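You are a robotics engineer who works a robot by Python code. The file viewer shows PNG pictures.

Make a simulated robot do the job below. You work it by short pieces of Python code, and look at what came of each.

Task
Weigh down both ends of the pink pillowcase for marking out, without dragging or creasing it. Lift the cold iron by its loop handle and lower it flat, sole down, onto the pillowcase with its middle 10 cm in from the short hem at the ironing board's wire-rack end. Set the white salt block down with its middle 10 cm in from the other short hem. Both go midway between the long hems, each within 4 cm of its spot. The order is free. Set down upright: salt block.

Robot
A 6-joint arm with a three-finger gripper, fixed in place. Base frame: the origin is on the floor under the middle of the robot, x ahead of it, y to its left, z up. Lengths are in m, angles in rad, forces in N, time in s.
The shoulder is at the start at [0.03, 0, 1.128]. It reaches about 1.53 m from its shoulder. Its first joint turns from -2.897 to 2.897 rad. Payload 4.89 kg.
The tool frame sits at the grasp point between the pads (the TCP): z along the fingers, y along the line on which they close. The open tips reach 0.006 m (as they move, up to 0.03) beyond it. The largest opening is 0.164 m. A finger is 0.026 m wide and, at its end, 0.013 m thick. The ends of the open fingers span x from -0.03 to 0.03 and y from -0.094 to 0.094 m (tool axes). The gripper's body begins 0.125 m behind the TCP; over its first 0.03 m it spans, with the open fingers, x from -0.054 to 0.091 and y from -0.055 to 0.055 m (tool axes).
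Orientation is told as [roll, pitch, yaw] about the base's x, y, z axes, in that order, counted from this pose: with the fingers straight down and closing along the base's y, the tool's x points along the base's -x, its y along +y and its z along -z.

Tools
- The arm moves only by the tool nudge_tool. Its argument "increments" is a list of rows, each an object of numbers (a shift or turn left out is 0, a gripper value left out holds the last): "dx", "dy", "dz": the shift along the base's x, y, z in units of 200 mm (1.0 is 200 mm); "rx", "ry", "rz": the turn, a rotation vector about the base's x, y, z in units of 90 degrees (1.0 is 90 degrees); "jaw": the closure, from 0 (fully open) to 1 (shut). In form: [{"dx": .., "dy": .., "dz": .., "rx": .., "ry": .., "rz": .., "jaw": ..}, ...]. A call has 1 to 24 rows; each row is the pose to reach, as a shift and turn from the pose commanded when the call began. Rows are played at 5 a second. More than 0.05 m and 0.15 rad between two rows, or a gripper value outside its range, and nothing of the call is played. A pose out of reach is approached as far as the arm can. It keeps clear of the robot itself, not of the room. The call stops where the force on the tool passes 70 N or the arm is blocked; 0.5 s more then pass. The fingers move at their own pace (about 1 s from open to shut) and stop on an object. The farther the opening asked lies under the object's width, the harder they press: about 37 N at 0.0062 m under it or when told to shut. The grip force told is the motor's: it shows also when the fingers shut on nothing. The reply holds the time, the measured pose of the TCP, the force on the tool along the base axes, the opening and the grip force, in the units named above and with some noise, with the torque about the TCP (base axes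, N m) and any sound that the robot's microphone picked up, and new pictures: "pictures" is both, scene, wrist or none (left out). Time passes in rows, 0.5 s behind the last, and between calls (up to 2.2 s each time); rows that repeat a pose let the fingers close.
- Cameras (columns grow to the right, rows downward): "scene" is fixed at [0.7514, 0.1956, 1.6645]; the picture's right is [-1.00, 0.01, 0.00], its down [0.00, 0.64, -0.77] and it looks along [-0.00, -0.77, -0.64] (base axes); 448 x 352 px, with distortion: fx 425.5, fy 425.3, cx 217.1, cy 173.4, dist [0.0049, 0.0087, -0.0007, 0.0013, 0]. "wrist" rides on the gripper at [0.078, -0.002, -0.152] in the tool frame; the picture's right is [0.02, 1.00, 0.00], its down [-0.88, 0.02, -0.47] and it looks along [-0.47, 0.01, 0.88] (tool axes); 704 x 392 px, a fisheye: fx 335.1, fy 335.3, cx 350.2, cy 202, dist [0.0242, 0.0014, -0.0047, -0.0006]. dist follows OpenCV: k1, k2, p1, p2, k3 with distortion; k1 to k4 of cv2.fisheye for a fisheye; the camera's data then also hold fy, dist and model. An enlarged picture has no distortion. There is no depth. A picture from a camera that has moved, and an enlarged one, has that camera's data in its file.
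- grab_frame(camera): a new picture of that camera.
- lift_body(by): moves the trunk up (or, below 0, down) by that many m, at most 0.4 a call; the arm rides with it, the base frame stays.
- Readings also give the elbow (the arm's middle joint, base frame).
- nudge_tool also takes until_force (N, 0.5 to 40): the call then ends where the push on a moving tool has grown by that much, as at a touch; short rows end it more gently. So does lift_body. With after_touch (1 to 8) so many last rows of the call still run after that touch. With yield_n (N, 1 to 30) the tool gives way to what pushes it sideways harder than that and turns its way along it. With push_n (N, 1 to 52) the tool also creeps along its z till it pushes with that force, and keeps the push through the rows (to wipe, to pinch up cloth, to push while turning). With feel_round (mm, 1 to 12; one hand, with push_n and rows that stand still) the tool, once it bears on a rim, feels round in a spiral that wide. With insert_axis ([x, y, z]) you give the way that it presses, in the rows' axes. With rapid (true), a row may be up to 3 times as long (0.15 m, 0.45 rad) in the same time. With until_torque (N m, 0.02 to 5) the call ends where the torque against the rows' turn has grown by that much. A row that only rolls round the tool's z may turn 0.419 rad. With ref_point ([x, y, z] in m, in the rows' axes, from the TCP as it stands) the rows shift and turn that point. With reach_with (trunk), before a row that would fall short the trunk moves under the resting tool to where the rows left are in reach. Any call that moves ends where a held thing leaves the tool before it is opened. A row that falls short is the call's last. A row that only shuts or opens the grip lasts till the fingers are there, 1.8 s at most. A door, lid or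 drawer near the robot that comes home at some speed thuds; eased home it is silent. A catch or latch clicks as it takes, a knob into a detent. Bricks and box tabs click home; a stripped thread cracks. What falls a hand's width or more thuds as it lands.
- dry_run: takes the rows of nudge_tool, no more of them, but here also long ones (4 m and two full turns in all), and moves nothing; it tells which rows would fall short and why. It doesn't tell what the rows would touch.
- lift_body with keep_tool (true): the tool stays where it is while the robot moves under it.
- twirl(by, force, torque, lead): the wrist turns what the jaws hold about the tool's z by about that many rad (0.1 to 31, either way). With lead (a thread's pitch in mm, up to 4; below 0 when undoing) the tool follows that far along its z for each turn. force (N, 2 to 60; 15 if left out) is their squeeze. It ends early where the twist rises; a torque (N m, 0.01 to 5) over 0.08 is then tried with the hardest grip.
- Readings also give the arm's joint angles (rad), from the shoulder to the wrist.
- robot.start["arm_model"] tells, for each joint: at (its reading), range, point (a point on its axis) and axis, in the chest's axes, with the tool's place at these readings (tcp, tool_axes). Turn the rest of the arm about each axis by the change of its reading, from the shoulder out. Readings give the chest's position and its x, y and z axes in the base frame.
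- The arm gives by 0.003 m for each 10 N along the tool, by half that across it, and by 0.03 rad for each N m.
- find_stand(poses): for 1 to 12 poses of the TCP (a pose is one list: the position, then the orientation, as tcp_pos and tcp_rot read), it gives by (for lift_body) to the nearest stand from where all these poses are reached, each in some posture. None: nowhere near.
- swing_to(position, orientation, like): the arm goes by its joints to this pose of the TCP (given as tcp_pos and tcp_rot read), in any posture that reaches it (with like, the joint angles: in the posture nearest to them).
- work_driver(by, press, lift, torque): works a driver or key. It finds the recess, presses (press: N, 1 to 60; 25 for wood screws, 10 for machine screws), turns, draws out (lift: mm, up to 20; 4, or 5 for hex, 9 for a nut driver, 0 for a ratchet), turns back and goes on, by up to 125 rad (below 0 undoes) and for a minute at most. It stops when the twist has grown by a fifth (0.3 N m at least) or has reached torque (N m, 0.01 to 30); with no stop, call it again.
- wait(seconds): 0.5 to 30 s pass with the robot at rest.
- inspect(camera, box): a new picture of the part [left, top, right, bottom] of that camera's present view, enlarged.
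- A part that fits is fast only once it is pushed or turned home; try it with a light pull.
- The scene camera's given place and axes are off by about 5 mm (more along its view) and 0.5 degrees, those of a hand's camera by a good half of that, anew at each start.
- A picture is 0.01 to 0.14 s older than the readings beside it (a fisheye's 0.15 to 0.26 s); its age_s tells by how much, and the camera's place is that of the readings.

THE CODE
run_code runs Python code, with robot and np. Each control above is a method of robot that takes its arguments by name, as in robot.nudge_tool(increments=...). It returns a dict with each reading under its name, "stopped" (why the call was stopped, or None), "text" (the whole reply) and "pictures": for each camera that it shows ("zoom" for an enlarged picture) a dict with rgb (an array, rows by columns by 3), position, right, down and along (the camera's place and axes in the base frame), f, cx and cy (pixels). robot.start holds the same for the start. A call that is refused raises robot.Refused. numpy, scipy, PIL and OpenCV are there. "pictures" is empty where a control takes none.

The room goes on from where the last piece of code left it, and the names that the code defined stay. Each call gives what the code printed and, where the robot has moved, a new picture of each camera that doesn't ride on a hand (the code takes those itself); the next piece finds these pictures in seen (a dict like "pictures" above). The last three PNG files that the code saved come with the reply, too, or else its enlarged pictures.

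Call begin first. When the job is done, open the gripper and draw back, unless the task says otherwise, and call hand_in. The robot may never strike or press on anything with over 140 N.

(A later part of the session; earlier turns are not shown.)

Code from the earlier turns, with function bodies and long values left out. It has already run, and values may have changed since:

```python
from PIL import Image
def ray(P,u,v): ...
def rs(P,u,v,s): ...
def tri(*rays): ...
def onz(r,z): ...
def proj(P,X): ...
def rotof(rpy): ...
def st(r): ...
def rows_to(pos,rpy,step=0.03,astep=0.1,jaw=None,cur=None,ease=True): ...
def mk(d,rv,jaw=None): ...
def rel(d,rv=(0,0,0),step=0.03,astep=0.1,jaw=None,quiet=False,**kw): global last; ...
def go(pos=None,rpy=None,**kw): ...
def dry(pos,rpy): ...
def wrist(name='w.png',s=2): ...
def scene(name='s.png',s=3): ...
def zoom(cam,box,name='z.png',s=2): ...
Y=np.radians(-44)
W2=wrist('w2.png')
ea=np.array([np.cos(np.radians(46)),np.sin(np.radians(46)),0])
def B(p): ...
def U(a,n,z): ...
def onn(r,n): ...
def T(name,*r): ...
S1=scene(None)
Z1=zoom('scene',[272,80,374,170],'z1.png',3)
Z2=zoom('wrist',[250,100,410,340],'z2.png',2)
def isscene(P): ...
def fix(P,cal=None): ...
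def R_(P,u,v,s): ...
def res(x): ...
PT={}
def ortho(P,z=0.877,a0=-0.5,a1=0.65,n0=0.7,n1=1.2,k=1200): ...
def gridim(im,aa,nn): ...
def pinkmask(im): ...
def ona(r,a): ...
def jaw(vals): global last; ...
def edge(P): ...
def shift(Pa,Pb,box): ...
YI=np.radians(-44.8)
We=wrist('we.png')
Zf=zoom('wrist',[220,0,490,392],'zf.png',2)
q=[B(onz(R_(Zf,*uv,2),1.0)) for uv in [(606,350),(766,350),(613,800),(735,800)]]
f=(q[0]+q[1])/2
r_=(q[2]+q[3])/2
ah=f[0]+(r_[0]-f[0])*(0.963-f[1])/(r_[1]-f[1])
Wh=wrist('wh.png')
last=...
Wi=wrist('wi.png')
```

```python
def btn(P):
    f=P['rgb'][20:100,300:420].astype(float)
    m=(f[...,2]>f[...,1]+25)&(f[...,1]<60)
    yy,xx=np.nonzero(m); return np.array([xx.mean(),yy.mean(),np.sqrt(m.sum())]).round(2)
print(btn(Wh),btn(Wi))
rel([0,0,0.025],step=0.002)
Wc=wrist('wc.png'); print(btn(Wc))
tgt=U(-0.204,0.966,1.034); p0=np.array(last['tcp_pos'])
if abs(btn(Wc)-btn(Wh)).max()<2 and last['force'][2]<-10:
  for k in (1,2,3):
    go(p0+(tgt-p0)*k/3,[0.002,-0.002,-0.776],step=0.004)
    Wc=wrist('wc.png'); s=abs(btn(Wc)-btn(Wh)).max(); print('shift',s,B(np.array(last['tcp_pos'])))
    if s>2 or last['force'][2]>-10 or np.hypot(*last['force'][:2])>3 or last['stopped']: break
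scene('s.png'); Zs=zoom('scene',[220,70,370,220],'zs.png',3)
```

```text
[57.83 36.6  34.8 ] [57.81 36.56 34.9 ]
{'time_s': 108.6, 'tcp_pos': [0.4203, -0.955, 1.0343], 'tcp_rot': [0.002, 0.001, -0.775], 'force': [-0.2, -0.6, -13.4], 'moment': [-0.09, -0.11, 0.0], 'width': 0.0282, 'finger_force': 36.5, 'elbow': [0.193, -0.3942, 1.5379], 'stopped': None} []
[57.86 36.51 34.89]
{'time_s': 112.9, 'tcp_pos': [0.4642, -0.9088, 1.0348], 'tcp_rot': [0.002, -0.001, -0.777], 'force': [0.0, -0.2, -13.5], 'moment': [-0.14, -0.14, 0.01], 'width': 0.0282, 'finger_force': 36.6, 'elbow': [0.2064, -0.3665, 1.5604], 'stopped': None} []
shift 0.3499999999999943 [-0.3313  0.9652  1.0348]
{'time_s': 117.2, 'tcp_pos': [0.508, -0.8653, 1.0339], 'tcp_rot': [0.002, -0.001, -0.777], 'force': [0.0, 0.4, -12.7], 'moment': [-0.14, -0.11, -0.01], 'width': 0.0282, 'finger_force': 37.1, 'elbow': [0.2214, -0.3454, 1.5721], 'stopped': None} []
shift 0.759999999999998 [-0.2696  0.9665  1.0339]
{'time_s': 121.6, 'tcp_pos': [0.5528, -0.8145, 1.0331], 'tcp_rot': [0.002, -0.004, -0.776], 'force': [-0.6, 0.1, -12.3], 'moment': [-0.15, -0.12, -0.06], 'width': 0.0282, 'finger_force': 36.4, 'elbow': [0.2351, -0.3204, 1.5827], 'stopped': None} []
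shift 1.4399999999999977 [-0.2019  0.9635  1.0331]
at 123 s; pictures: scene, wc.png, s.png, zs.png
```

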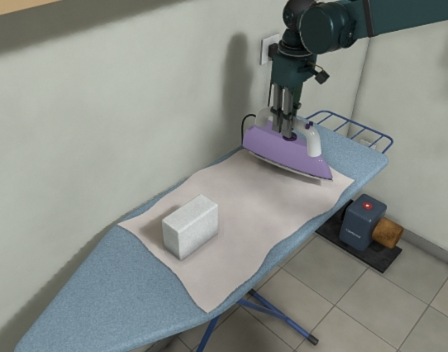

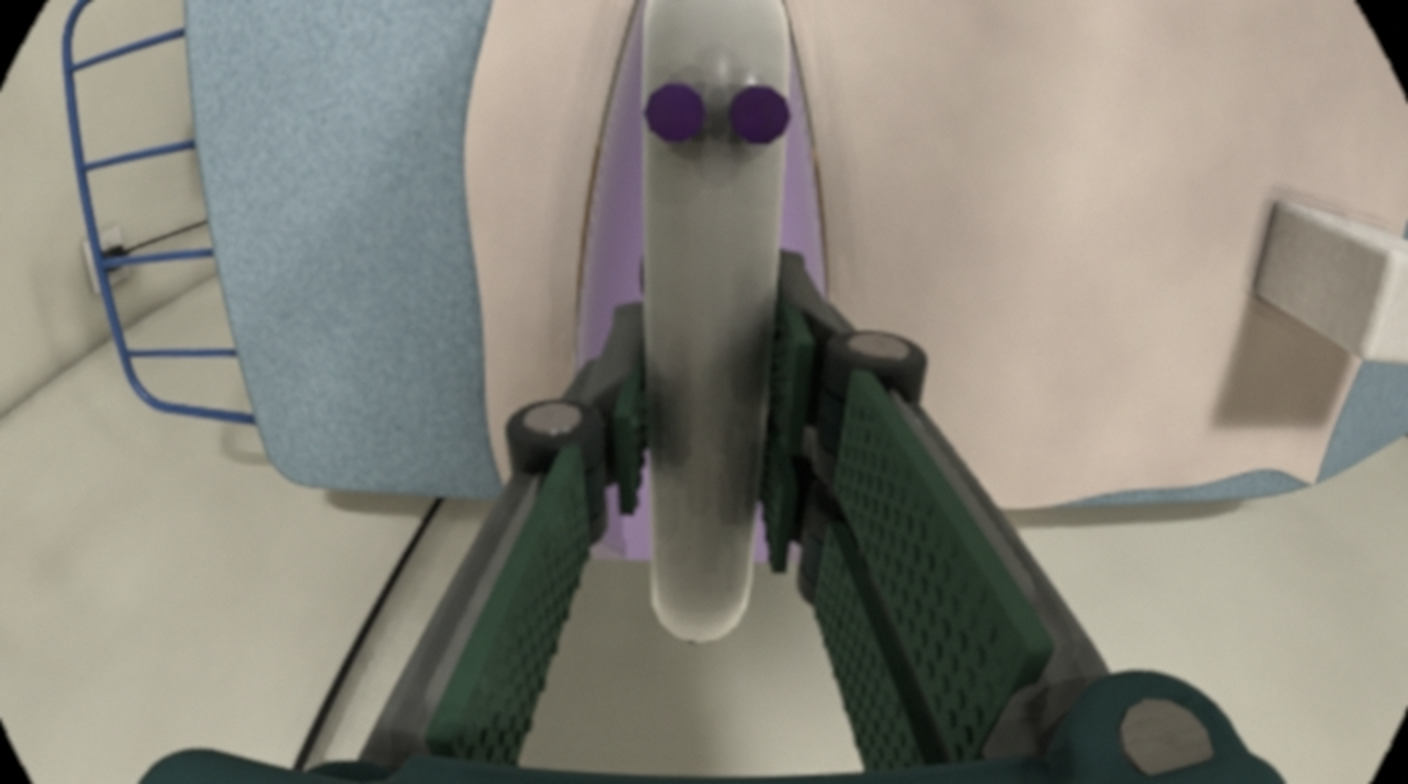

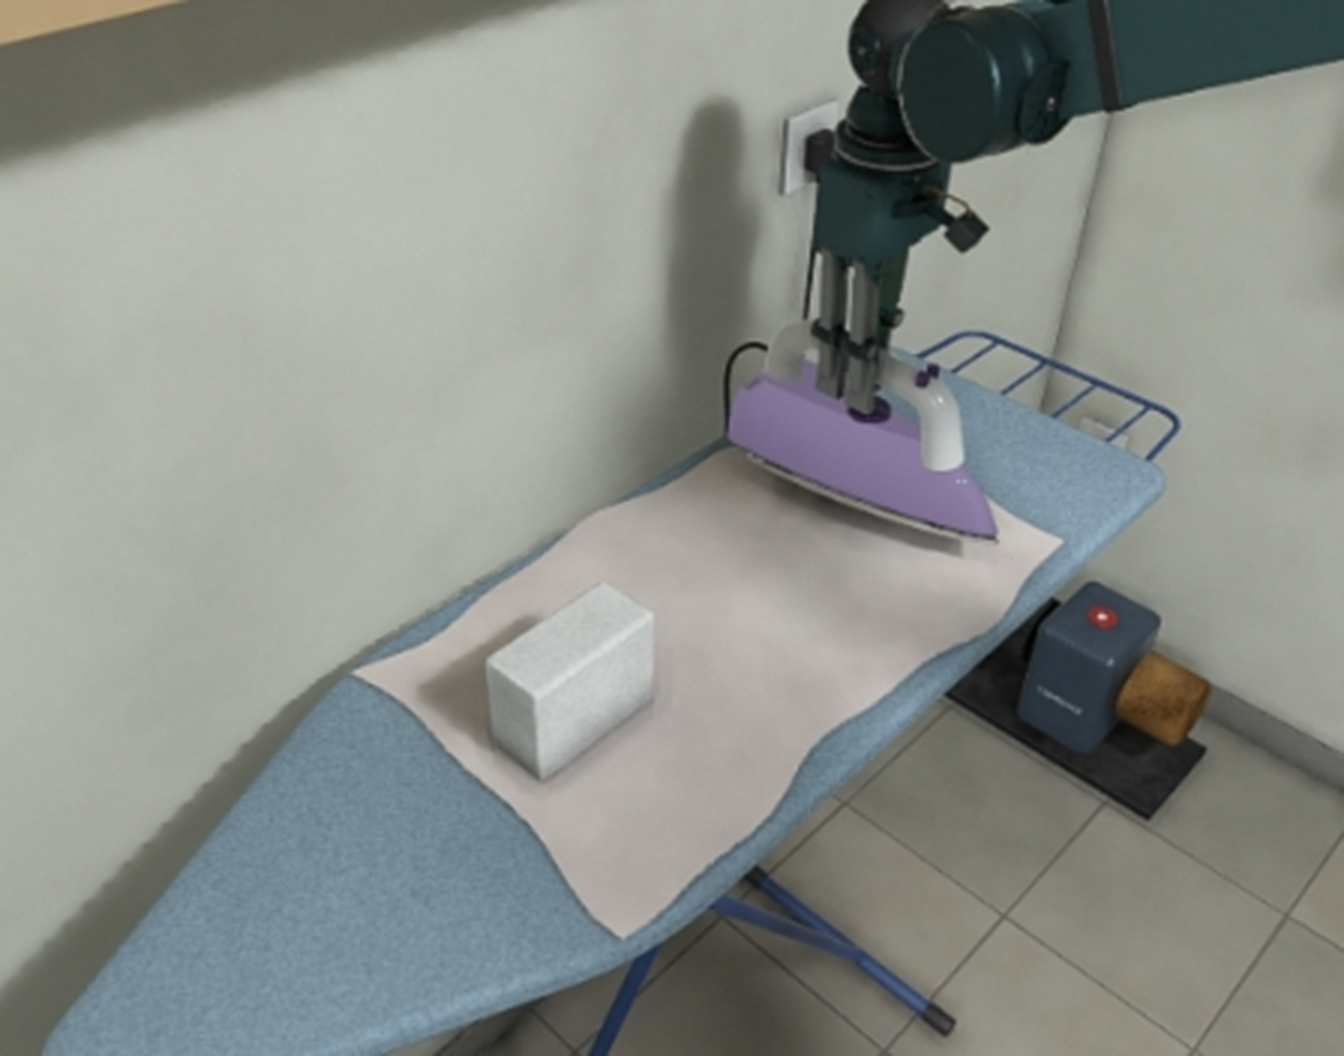

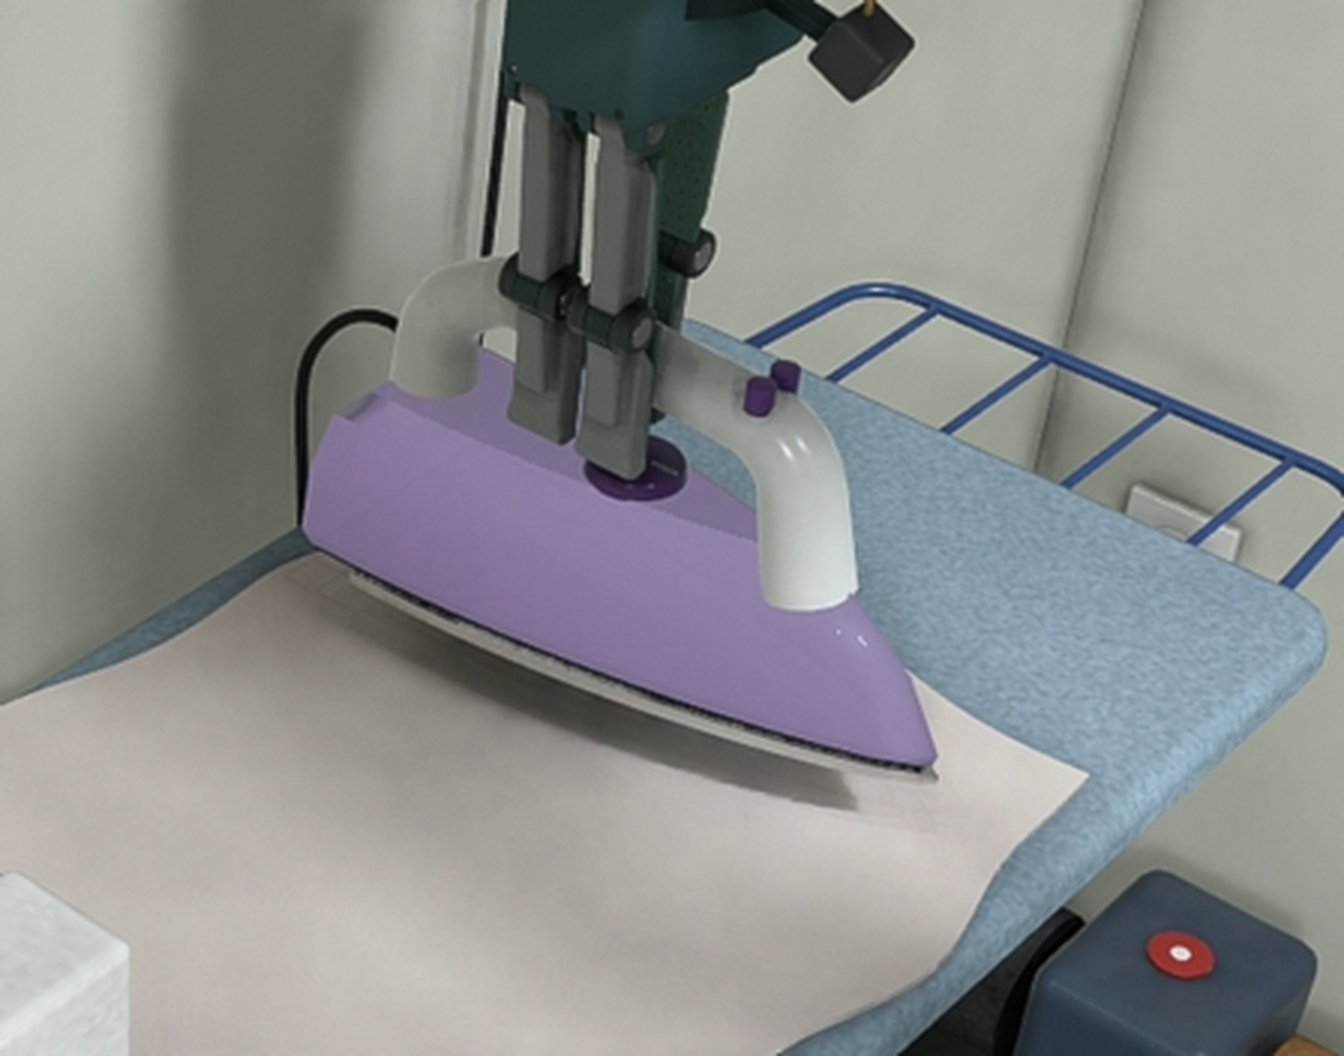

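```python
go(U(-0.204,0.966,1.012),[0.002,-0.003,-0.776],step=0.003)
rel([0,0,-0.020],step=0.0015,until_force=9)
last=robot.wait(seconds=0.5); print(last['tcp_pos'],last['mean force'],last['moment'])
for i in range(6):
    if last['mean force'][2]>-2.5: break
    rel([0,0,-0.001],quiet=True)
    last=robot.wait(seconds=0.5); print(last['tcp_pos'],last['tcp_rot'],last['mean force'],last['moment'])
Wc=wrist('wc.png'); Zs=zoom('scene',[220,70,370,220],'zs.png',3)
```

```text
{'time_s': 124.6, 'tcp_pos': [0.5536, -0.8185, 1.0107], 'tcp_rot': [0.002, -0.005, -0.776], 'force': [-0.6, 0.1, -12.8], 'moment': [-0.11, -0.11, 0.01], 'width': 0.0282, 'finger_force': 36.8, 'elbow': [0.2404, -0.3301, 1.5718], 'stopped': None} []
{'time_s': 127.7, 'tcp_pos': [0.5533, -0.8202, 0.9986], 'tcp_rot': [0.0, -0.004, -0.776], 'force': [0.9, -0.3, -11.3], 'moment': [-0.15, -0.04, 0.01], 'width': 0.0282, 'finger_force': 36.6, 'elbow': [0.2414, -0.3344, 1.5688], 'stopped': "stopped in row 13: the force on the tool changed by as much as was asked; the commanded pose now lies on the row's line, as far along as the tool got"} []
[0.5534, -0.8202, 0.9986] [0.15, -0.1, -10.69] [-0.14, -0.08, 0.02]
[0.5535, -0.8199, 0.9985] [-0.003, -0.005, -0.777] [-0.04, -1.84, -8.85] [-0.21, -0.01, -0.01]
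[0.5547, -0.8169, 1.0004] [-0.002, -0.004, -0.776] [-0.51, 0.04, -6.03] [-0.39, -0.09, 0.02]
[0.5547, -0.8171, 1.0004] [-0.001, -0.003, -0.777] [0.06, 0.29, -6.16] [0.07, 0.05, 0.0]
[0.5548, -0.817, 1.0002] [-0.001, -0.003, -0.777] [-0.25, 0.61, -3.27] [-0.17, -0.01, -0.02]
[0.5546, -0.817, 1.0002] [0.001, -0.005, -0.777] [-0.67, 0.55, 0.6] [-0.14, -0.03, -0.06]
at 134 s; pictures: scene, wc.png, zs.png
```

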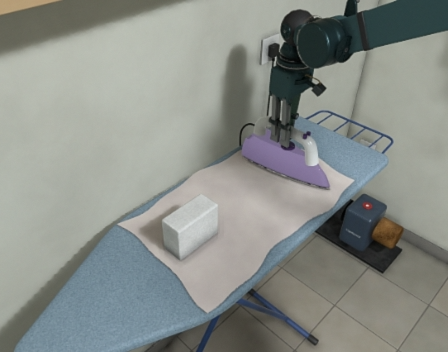

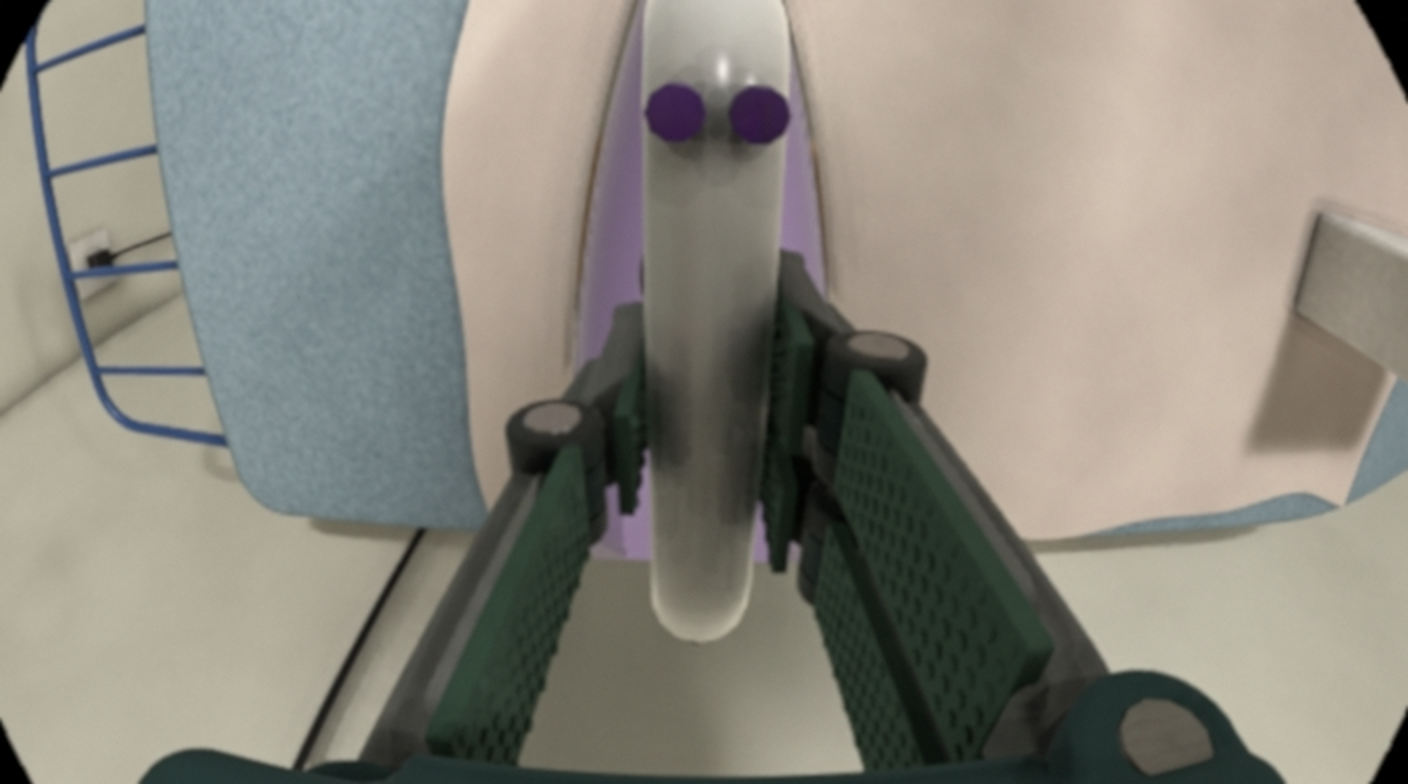

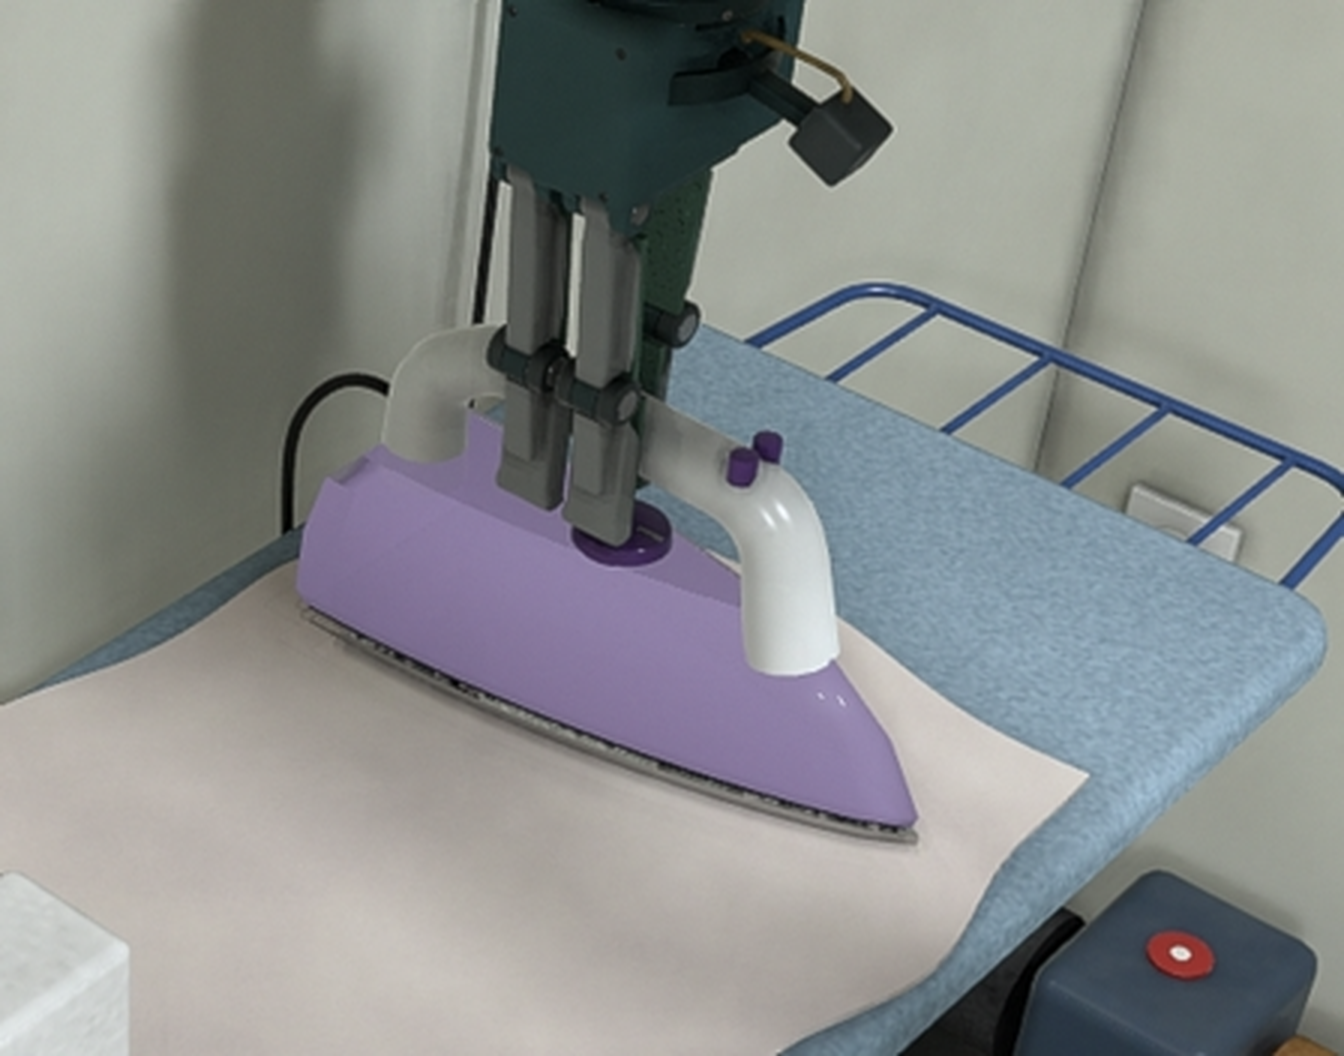

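```python
jaw([0.85,0.82,0.79,0.75,0.7,0.62,0.54,0.46,0.4,0.4,0.4])
rel([0,0,0.065],step=0.012)
go(U(-0.204,0.82,1.07),None,step=0.02)
go(U(-0.204,0.76,1.17),[0,0,Y],jaw=0.0)
F1=wrist('f1.png')
go(U(0.0,0.72,1.18),[0,0,Y])
go(U(0.19,0.76,1.17),[0,0,Y])
F2=wrist('f2.png')
go(U(-0.05,0.60,1.18),[0,0,Y])
F3=scene('f3.png')
```

```text
{'time_s': 138.4, 'tcp_pos': [0.5549, -0.8174, 1.0006], 'tcp_rot': [0.001, -0.005, -0.777], 'force': [0.3, -0.3, -0.6], 'moment': [-0.02, 0.0, 0.03], 'width': 0.0981, 'finger_force': 0.1, 'elbow': [0.2448, -0.3361, 1.5684], 'stopped': None} []
{'time_s': 140.1, 'tcp_pos': [0.5551, -0.8178, 1.0591], 'tcp_rot': [0.001, -0.005, -0.777], 'force': [0.5, -0.1, -0.2], 'moment': [0.03, 0.02, 0.0], 'width': 0.0981, 'finger_force': 0.1, 'elbow': [0.2318, -0.3167, 1.5884], 'stopped': None} []
{'time_s': 142.2, 'tcp_pos': [0.447, -0.7157, 1.0684], 'tcp_rot': [0.0, -0.007, -0.776], 'force': [0.5, 0.6, 0.3], 'moment': [0.03, 0.0, -0.02], 'width': 0.0981, 'finger_force': 0.0, 'elbow': [0.1658, -0.2299, 1.6585], 'stopped': None} []
{'time_s': 143.6, 'tcp_pos': [0.4066, -0.6768, 1.1747], 'tcp_rot': [0.0, -0.001, -0.765], 'force': [-0.2, 1.0, -0.4], 'moment': [0.01, 0.0, 0.05], 'width': 0.1639, 'finger_force': 0.1, 'elbow': [0.1184, -0.1512, 1.6953], 'stopped': None} []
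{'time_s': 145.7, 'tcp_pos': [0.5142, -0.4996, 1.1773], 'tcp_rot': [0.003, 0.005, -0.776], 'force': [0.1, -0.7, -0.4], 'moment': [0.03, -0.01, 0.05], 'width': 0.1639, 'finger_force': 0.0, 'elbow': [0.1004, -0.0713, 1.7134], 'stopped': None} []
{'time_s': 147.6, 'tcp_pos': [0.6822, -0.3943, 1.171], 'tcp_rot': [-0.003, 0.001, -0.769], 'force': [0.6, 1.3, -0.9], 'moment': [-0.01, 0.01, 0.01], 'width': 0.1639, 'finger_force': 0.0, 'elbow': [0.1726, -0.0865, 1.6965], 'stopped': None} []
{'time_s': 150.1, 'tcp_pos': [0.3967, -0.448, 1.1779], 'tcp_rot': [0.008, -0.008, -0.768], 'force': [-1.0, 0.5, 0.0], 'moment': [-0.07, -0.06, -0.01], 'width': 0.1639, 'finger_force': 0.1, 'elbow': [0.0246, 0.0119, 1.7226], 'stopped': None} []
at 150 s; pictures: scene, f1.png, f2.png, f3.png
```

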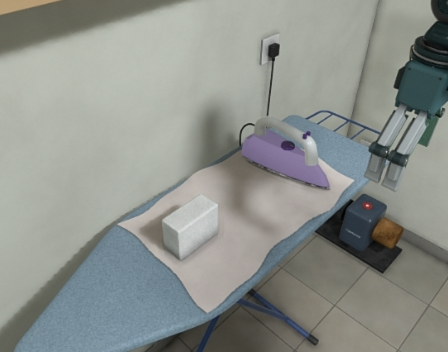

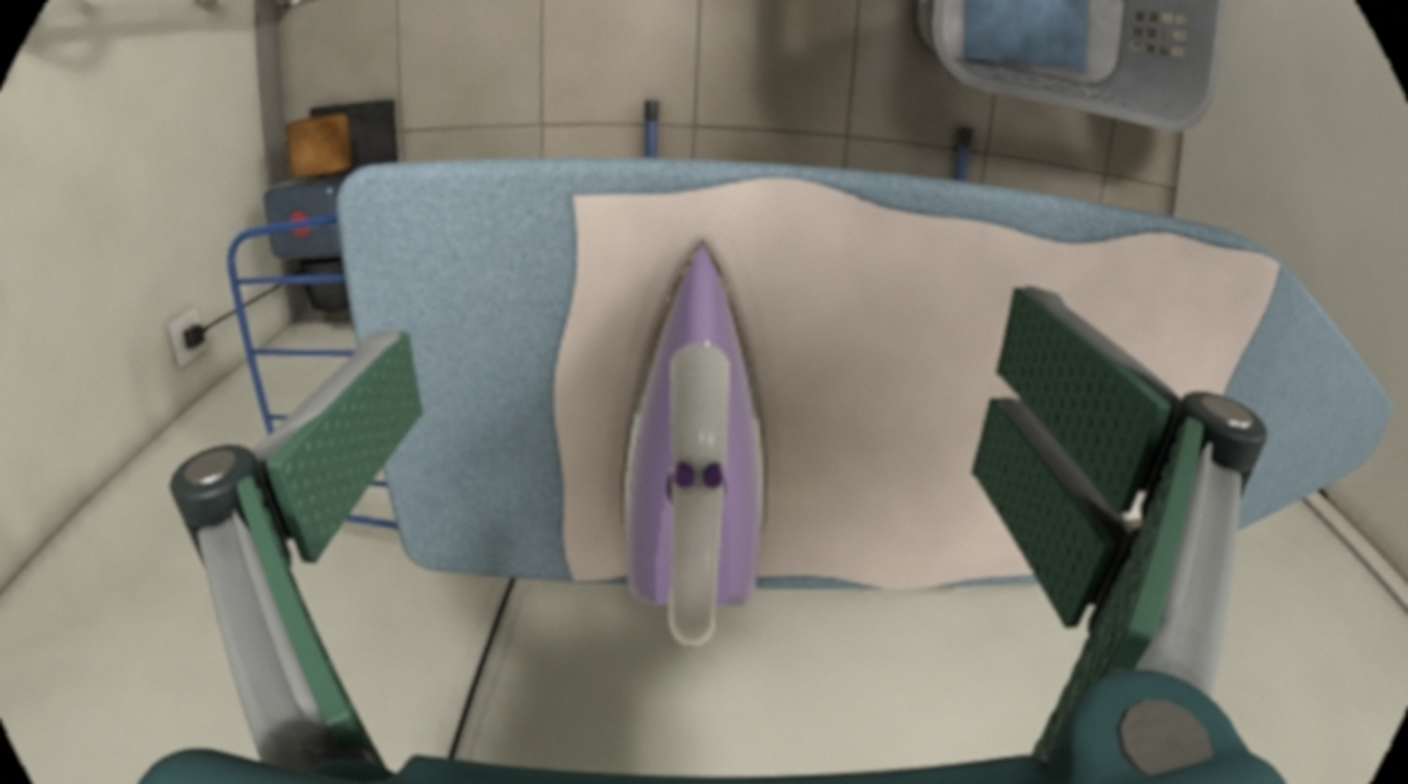

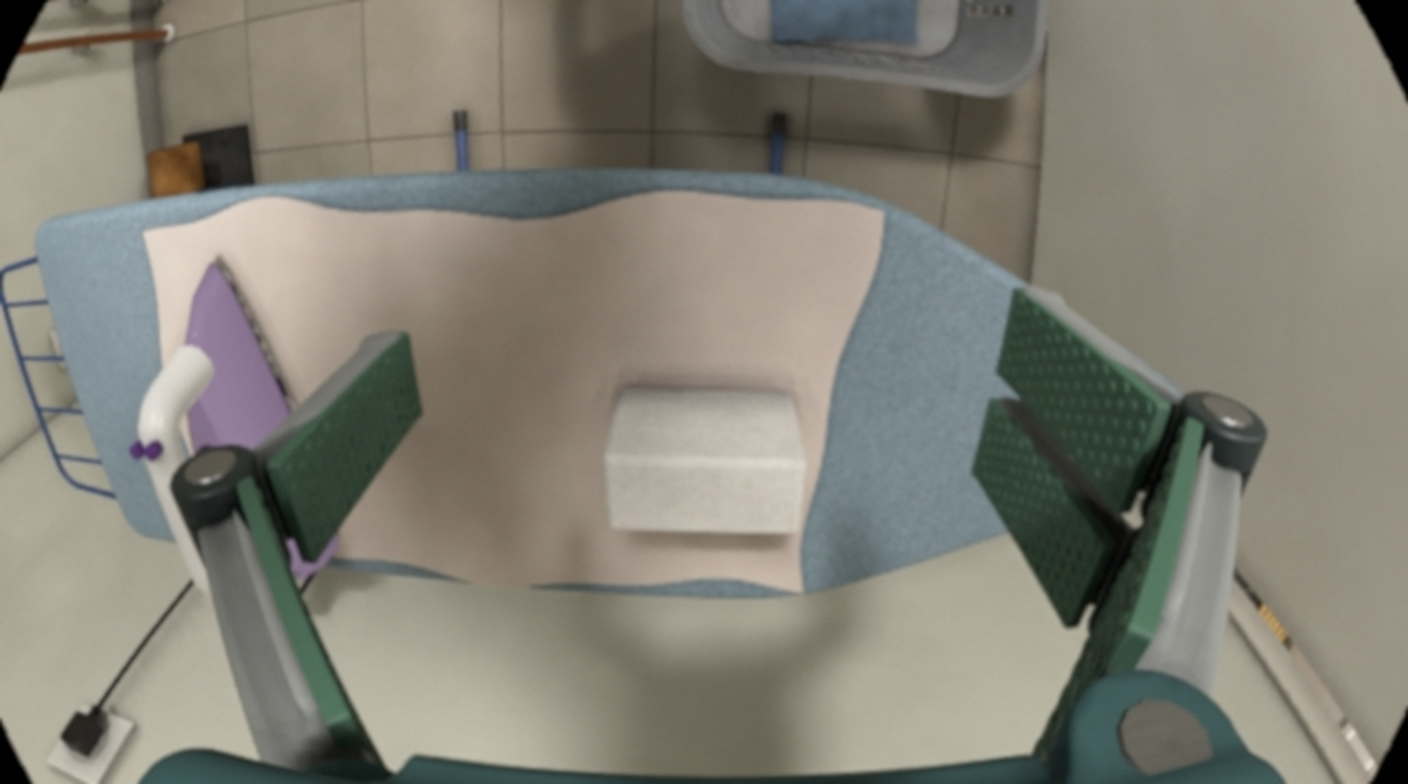

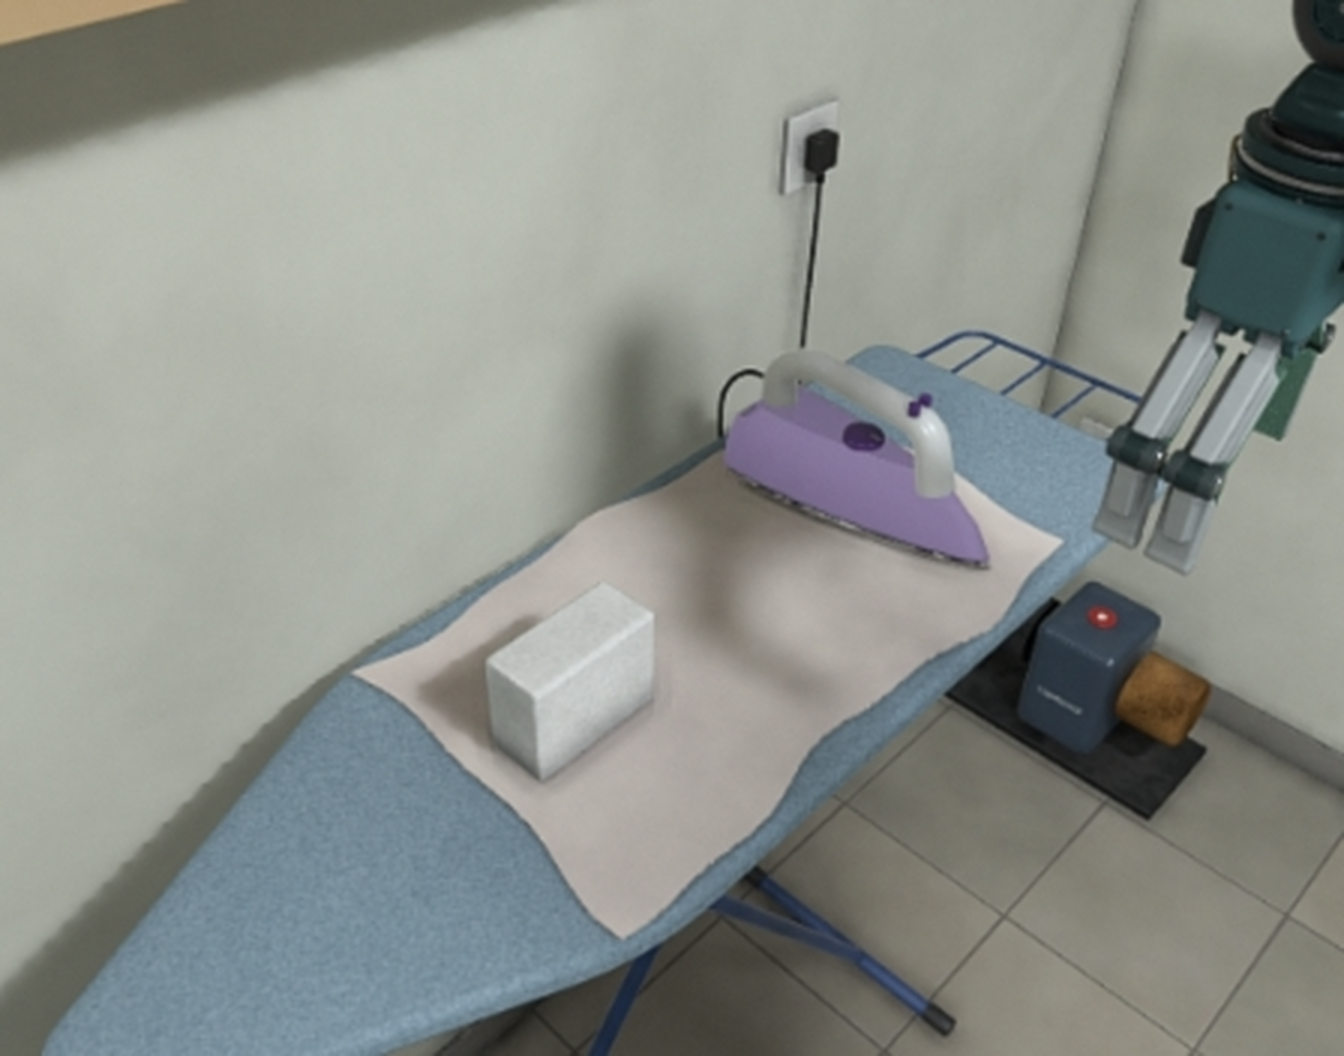

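```python
zc=0.878
tip=B(onz(R_(F1,703,239,2),0.88)); heel=B(onz(R_(F1,694,603,2),0.947)); mid=(tip+heel)/2
hemI=B(onz(R_(F1,556,400,2),zc)); print('iron',tip,heel,mid,'hem',hemI,'in from hem',mid[0]-hemI[0])
cs=[B(onz(R_(F2,*uv,2),0.976)) for uv in [(607,459),(805,462),(798,533),(612,527)]]; mb=np.mean(cs,0)
hemB=B(onz(R_(F2,828,420,2),zc)); print('block',mb,'hem',hemB,'in from hem',hemB[0]-mb[0])
print('long hems at iron (start map) 0.769..1.09 ; at block',B(onz(R_(F2,720,196,2),zc)),B(onz(R_(F2,700,580,2),zc)))
for n,P,uv in [('A',F1,(571,580)),('B',F1,(573,196)),('C',F2,(885,211)),('D',F2,(803,592))]:
    print(n,B(PT[n]),B(onz(R_(P,*uv,2),zc)))
last=robot.wait(seconds=3); st(last)
Zs=zoom('scene',[225,100,345,200],'zs.png',3)
F4=scene(None)
d=np.abs(F4['rgb'].astype(int)-S1['rgb'].astype(int)).max(2)
Image.fromarray(np.clip(d*4,0,255).astype(np.uint8)).resize((896,704)).save('d.png')
```

```text
iron [-0.2001  0.7979  0.88  ] [-0.2006  1.07    0.947 ] [-0.20035  0.93395  0.9135 ] hem [-0.3105  0.926   0.878 ] in from hem 0.11015
block [0.197725 0.94115  0.976   ] hem [0.293  0.9376 0.878 ] in from hem 0.095275
long hems at iron (start map) 0.769..1.09 ; at block [0.2033 0.768  0.878 ] [0.1972 1.1066 0.878 ]
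A [-0.3124  1.1141  0.8792] [-0.3142  1.1147  0.878 ]
B [-0.2897  0.7692  0.8749] [-0.2891  0.7686  0.878 ]
C [0.3141 0.7724 0.879 ] [0.3169 0.7727 0.878 ]
D [0.2906 1.1174 0.8789] [0.2932 1.1212 0.878 ]
{'time_s': 153.1, 'tcp_pos': [0.3981, -0.4488, 1.1792], 'tcp_rot': [0.004, -0.004, -0.767], 'force': [-0.4, 0.4, -0.9], 'moment': [0.02, -0.02, -0.01], 'width': 0.1639, 'finger_force': 0.1, 'elbow': [0.0203, 0.0059, 1.7212], 'stopped': None} []
at 153 s; pictures: scene, zs.png, d.png
```

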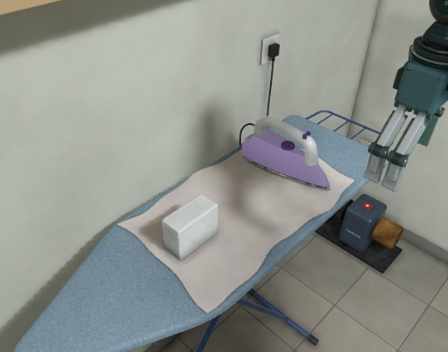

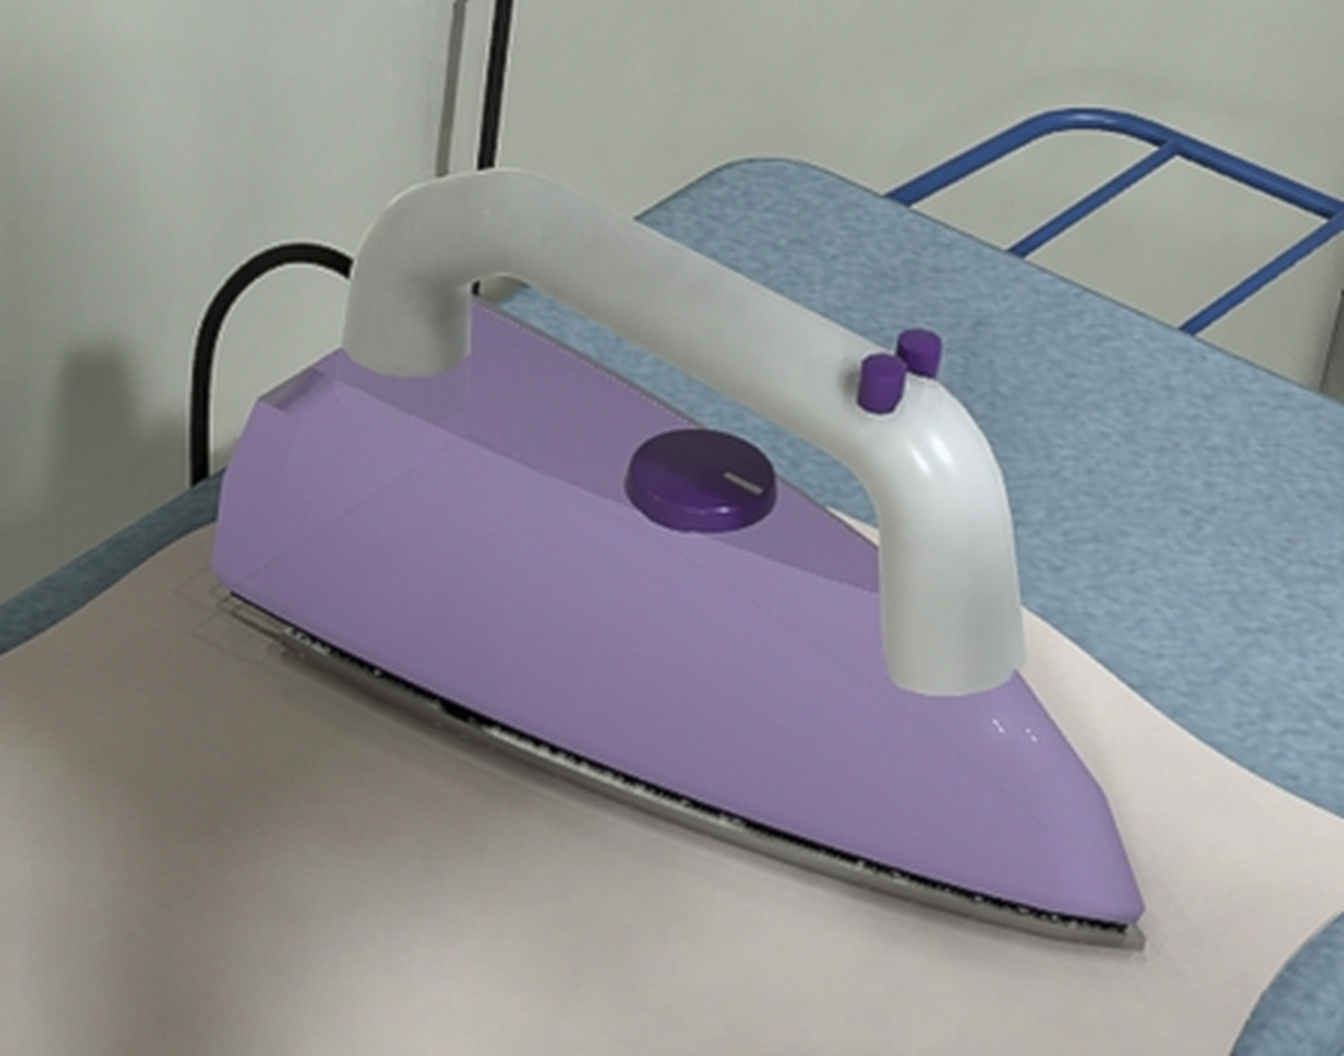

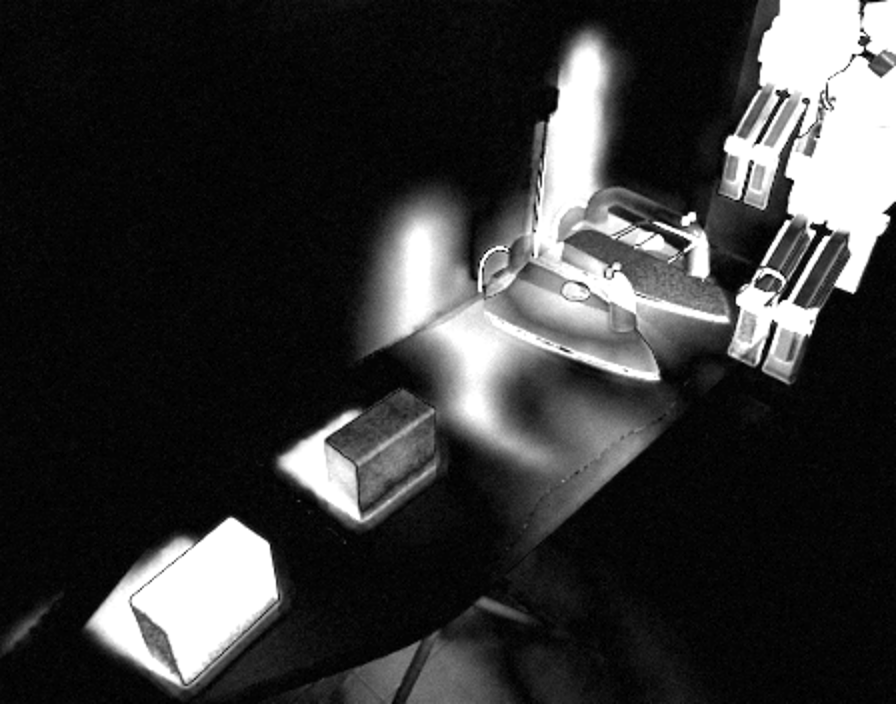

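Request:
hand_in()

```text
Handed in.
```

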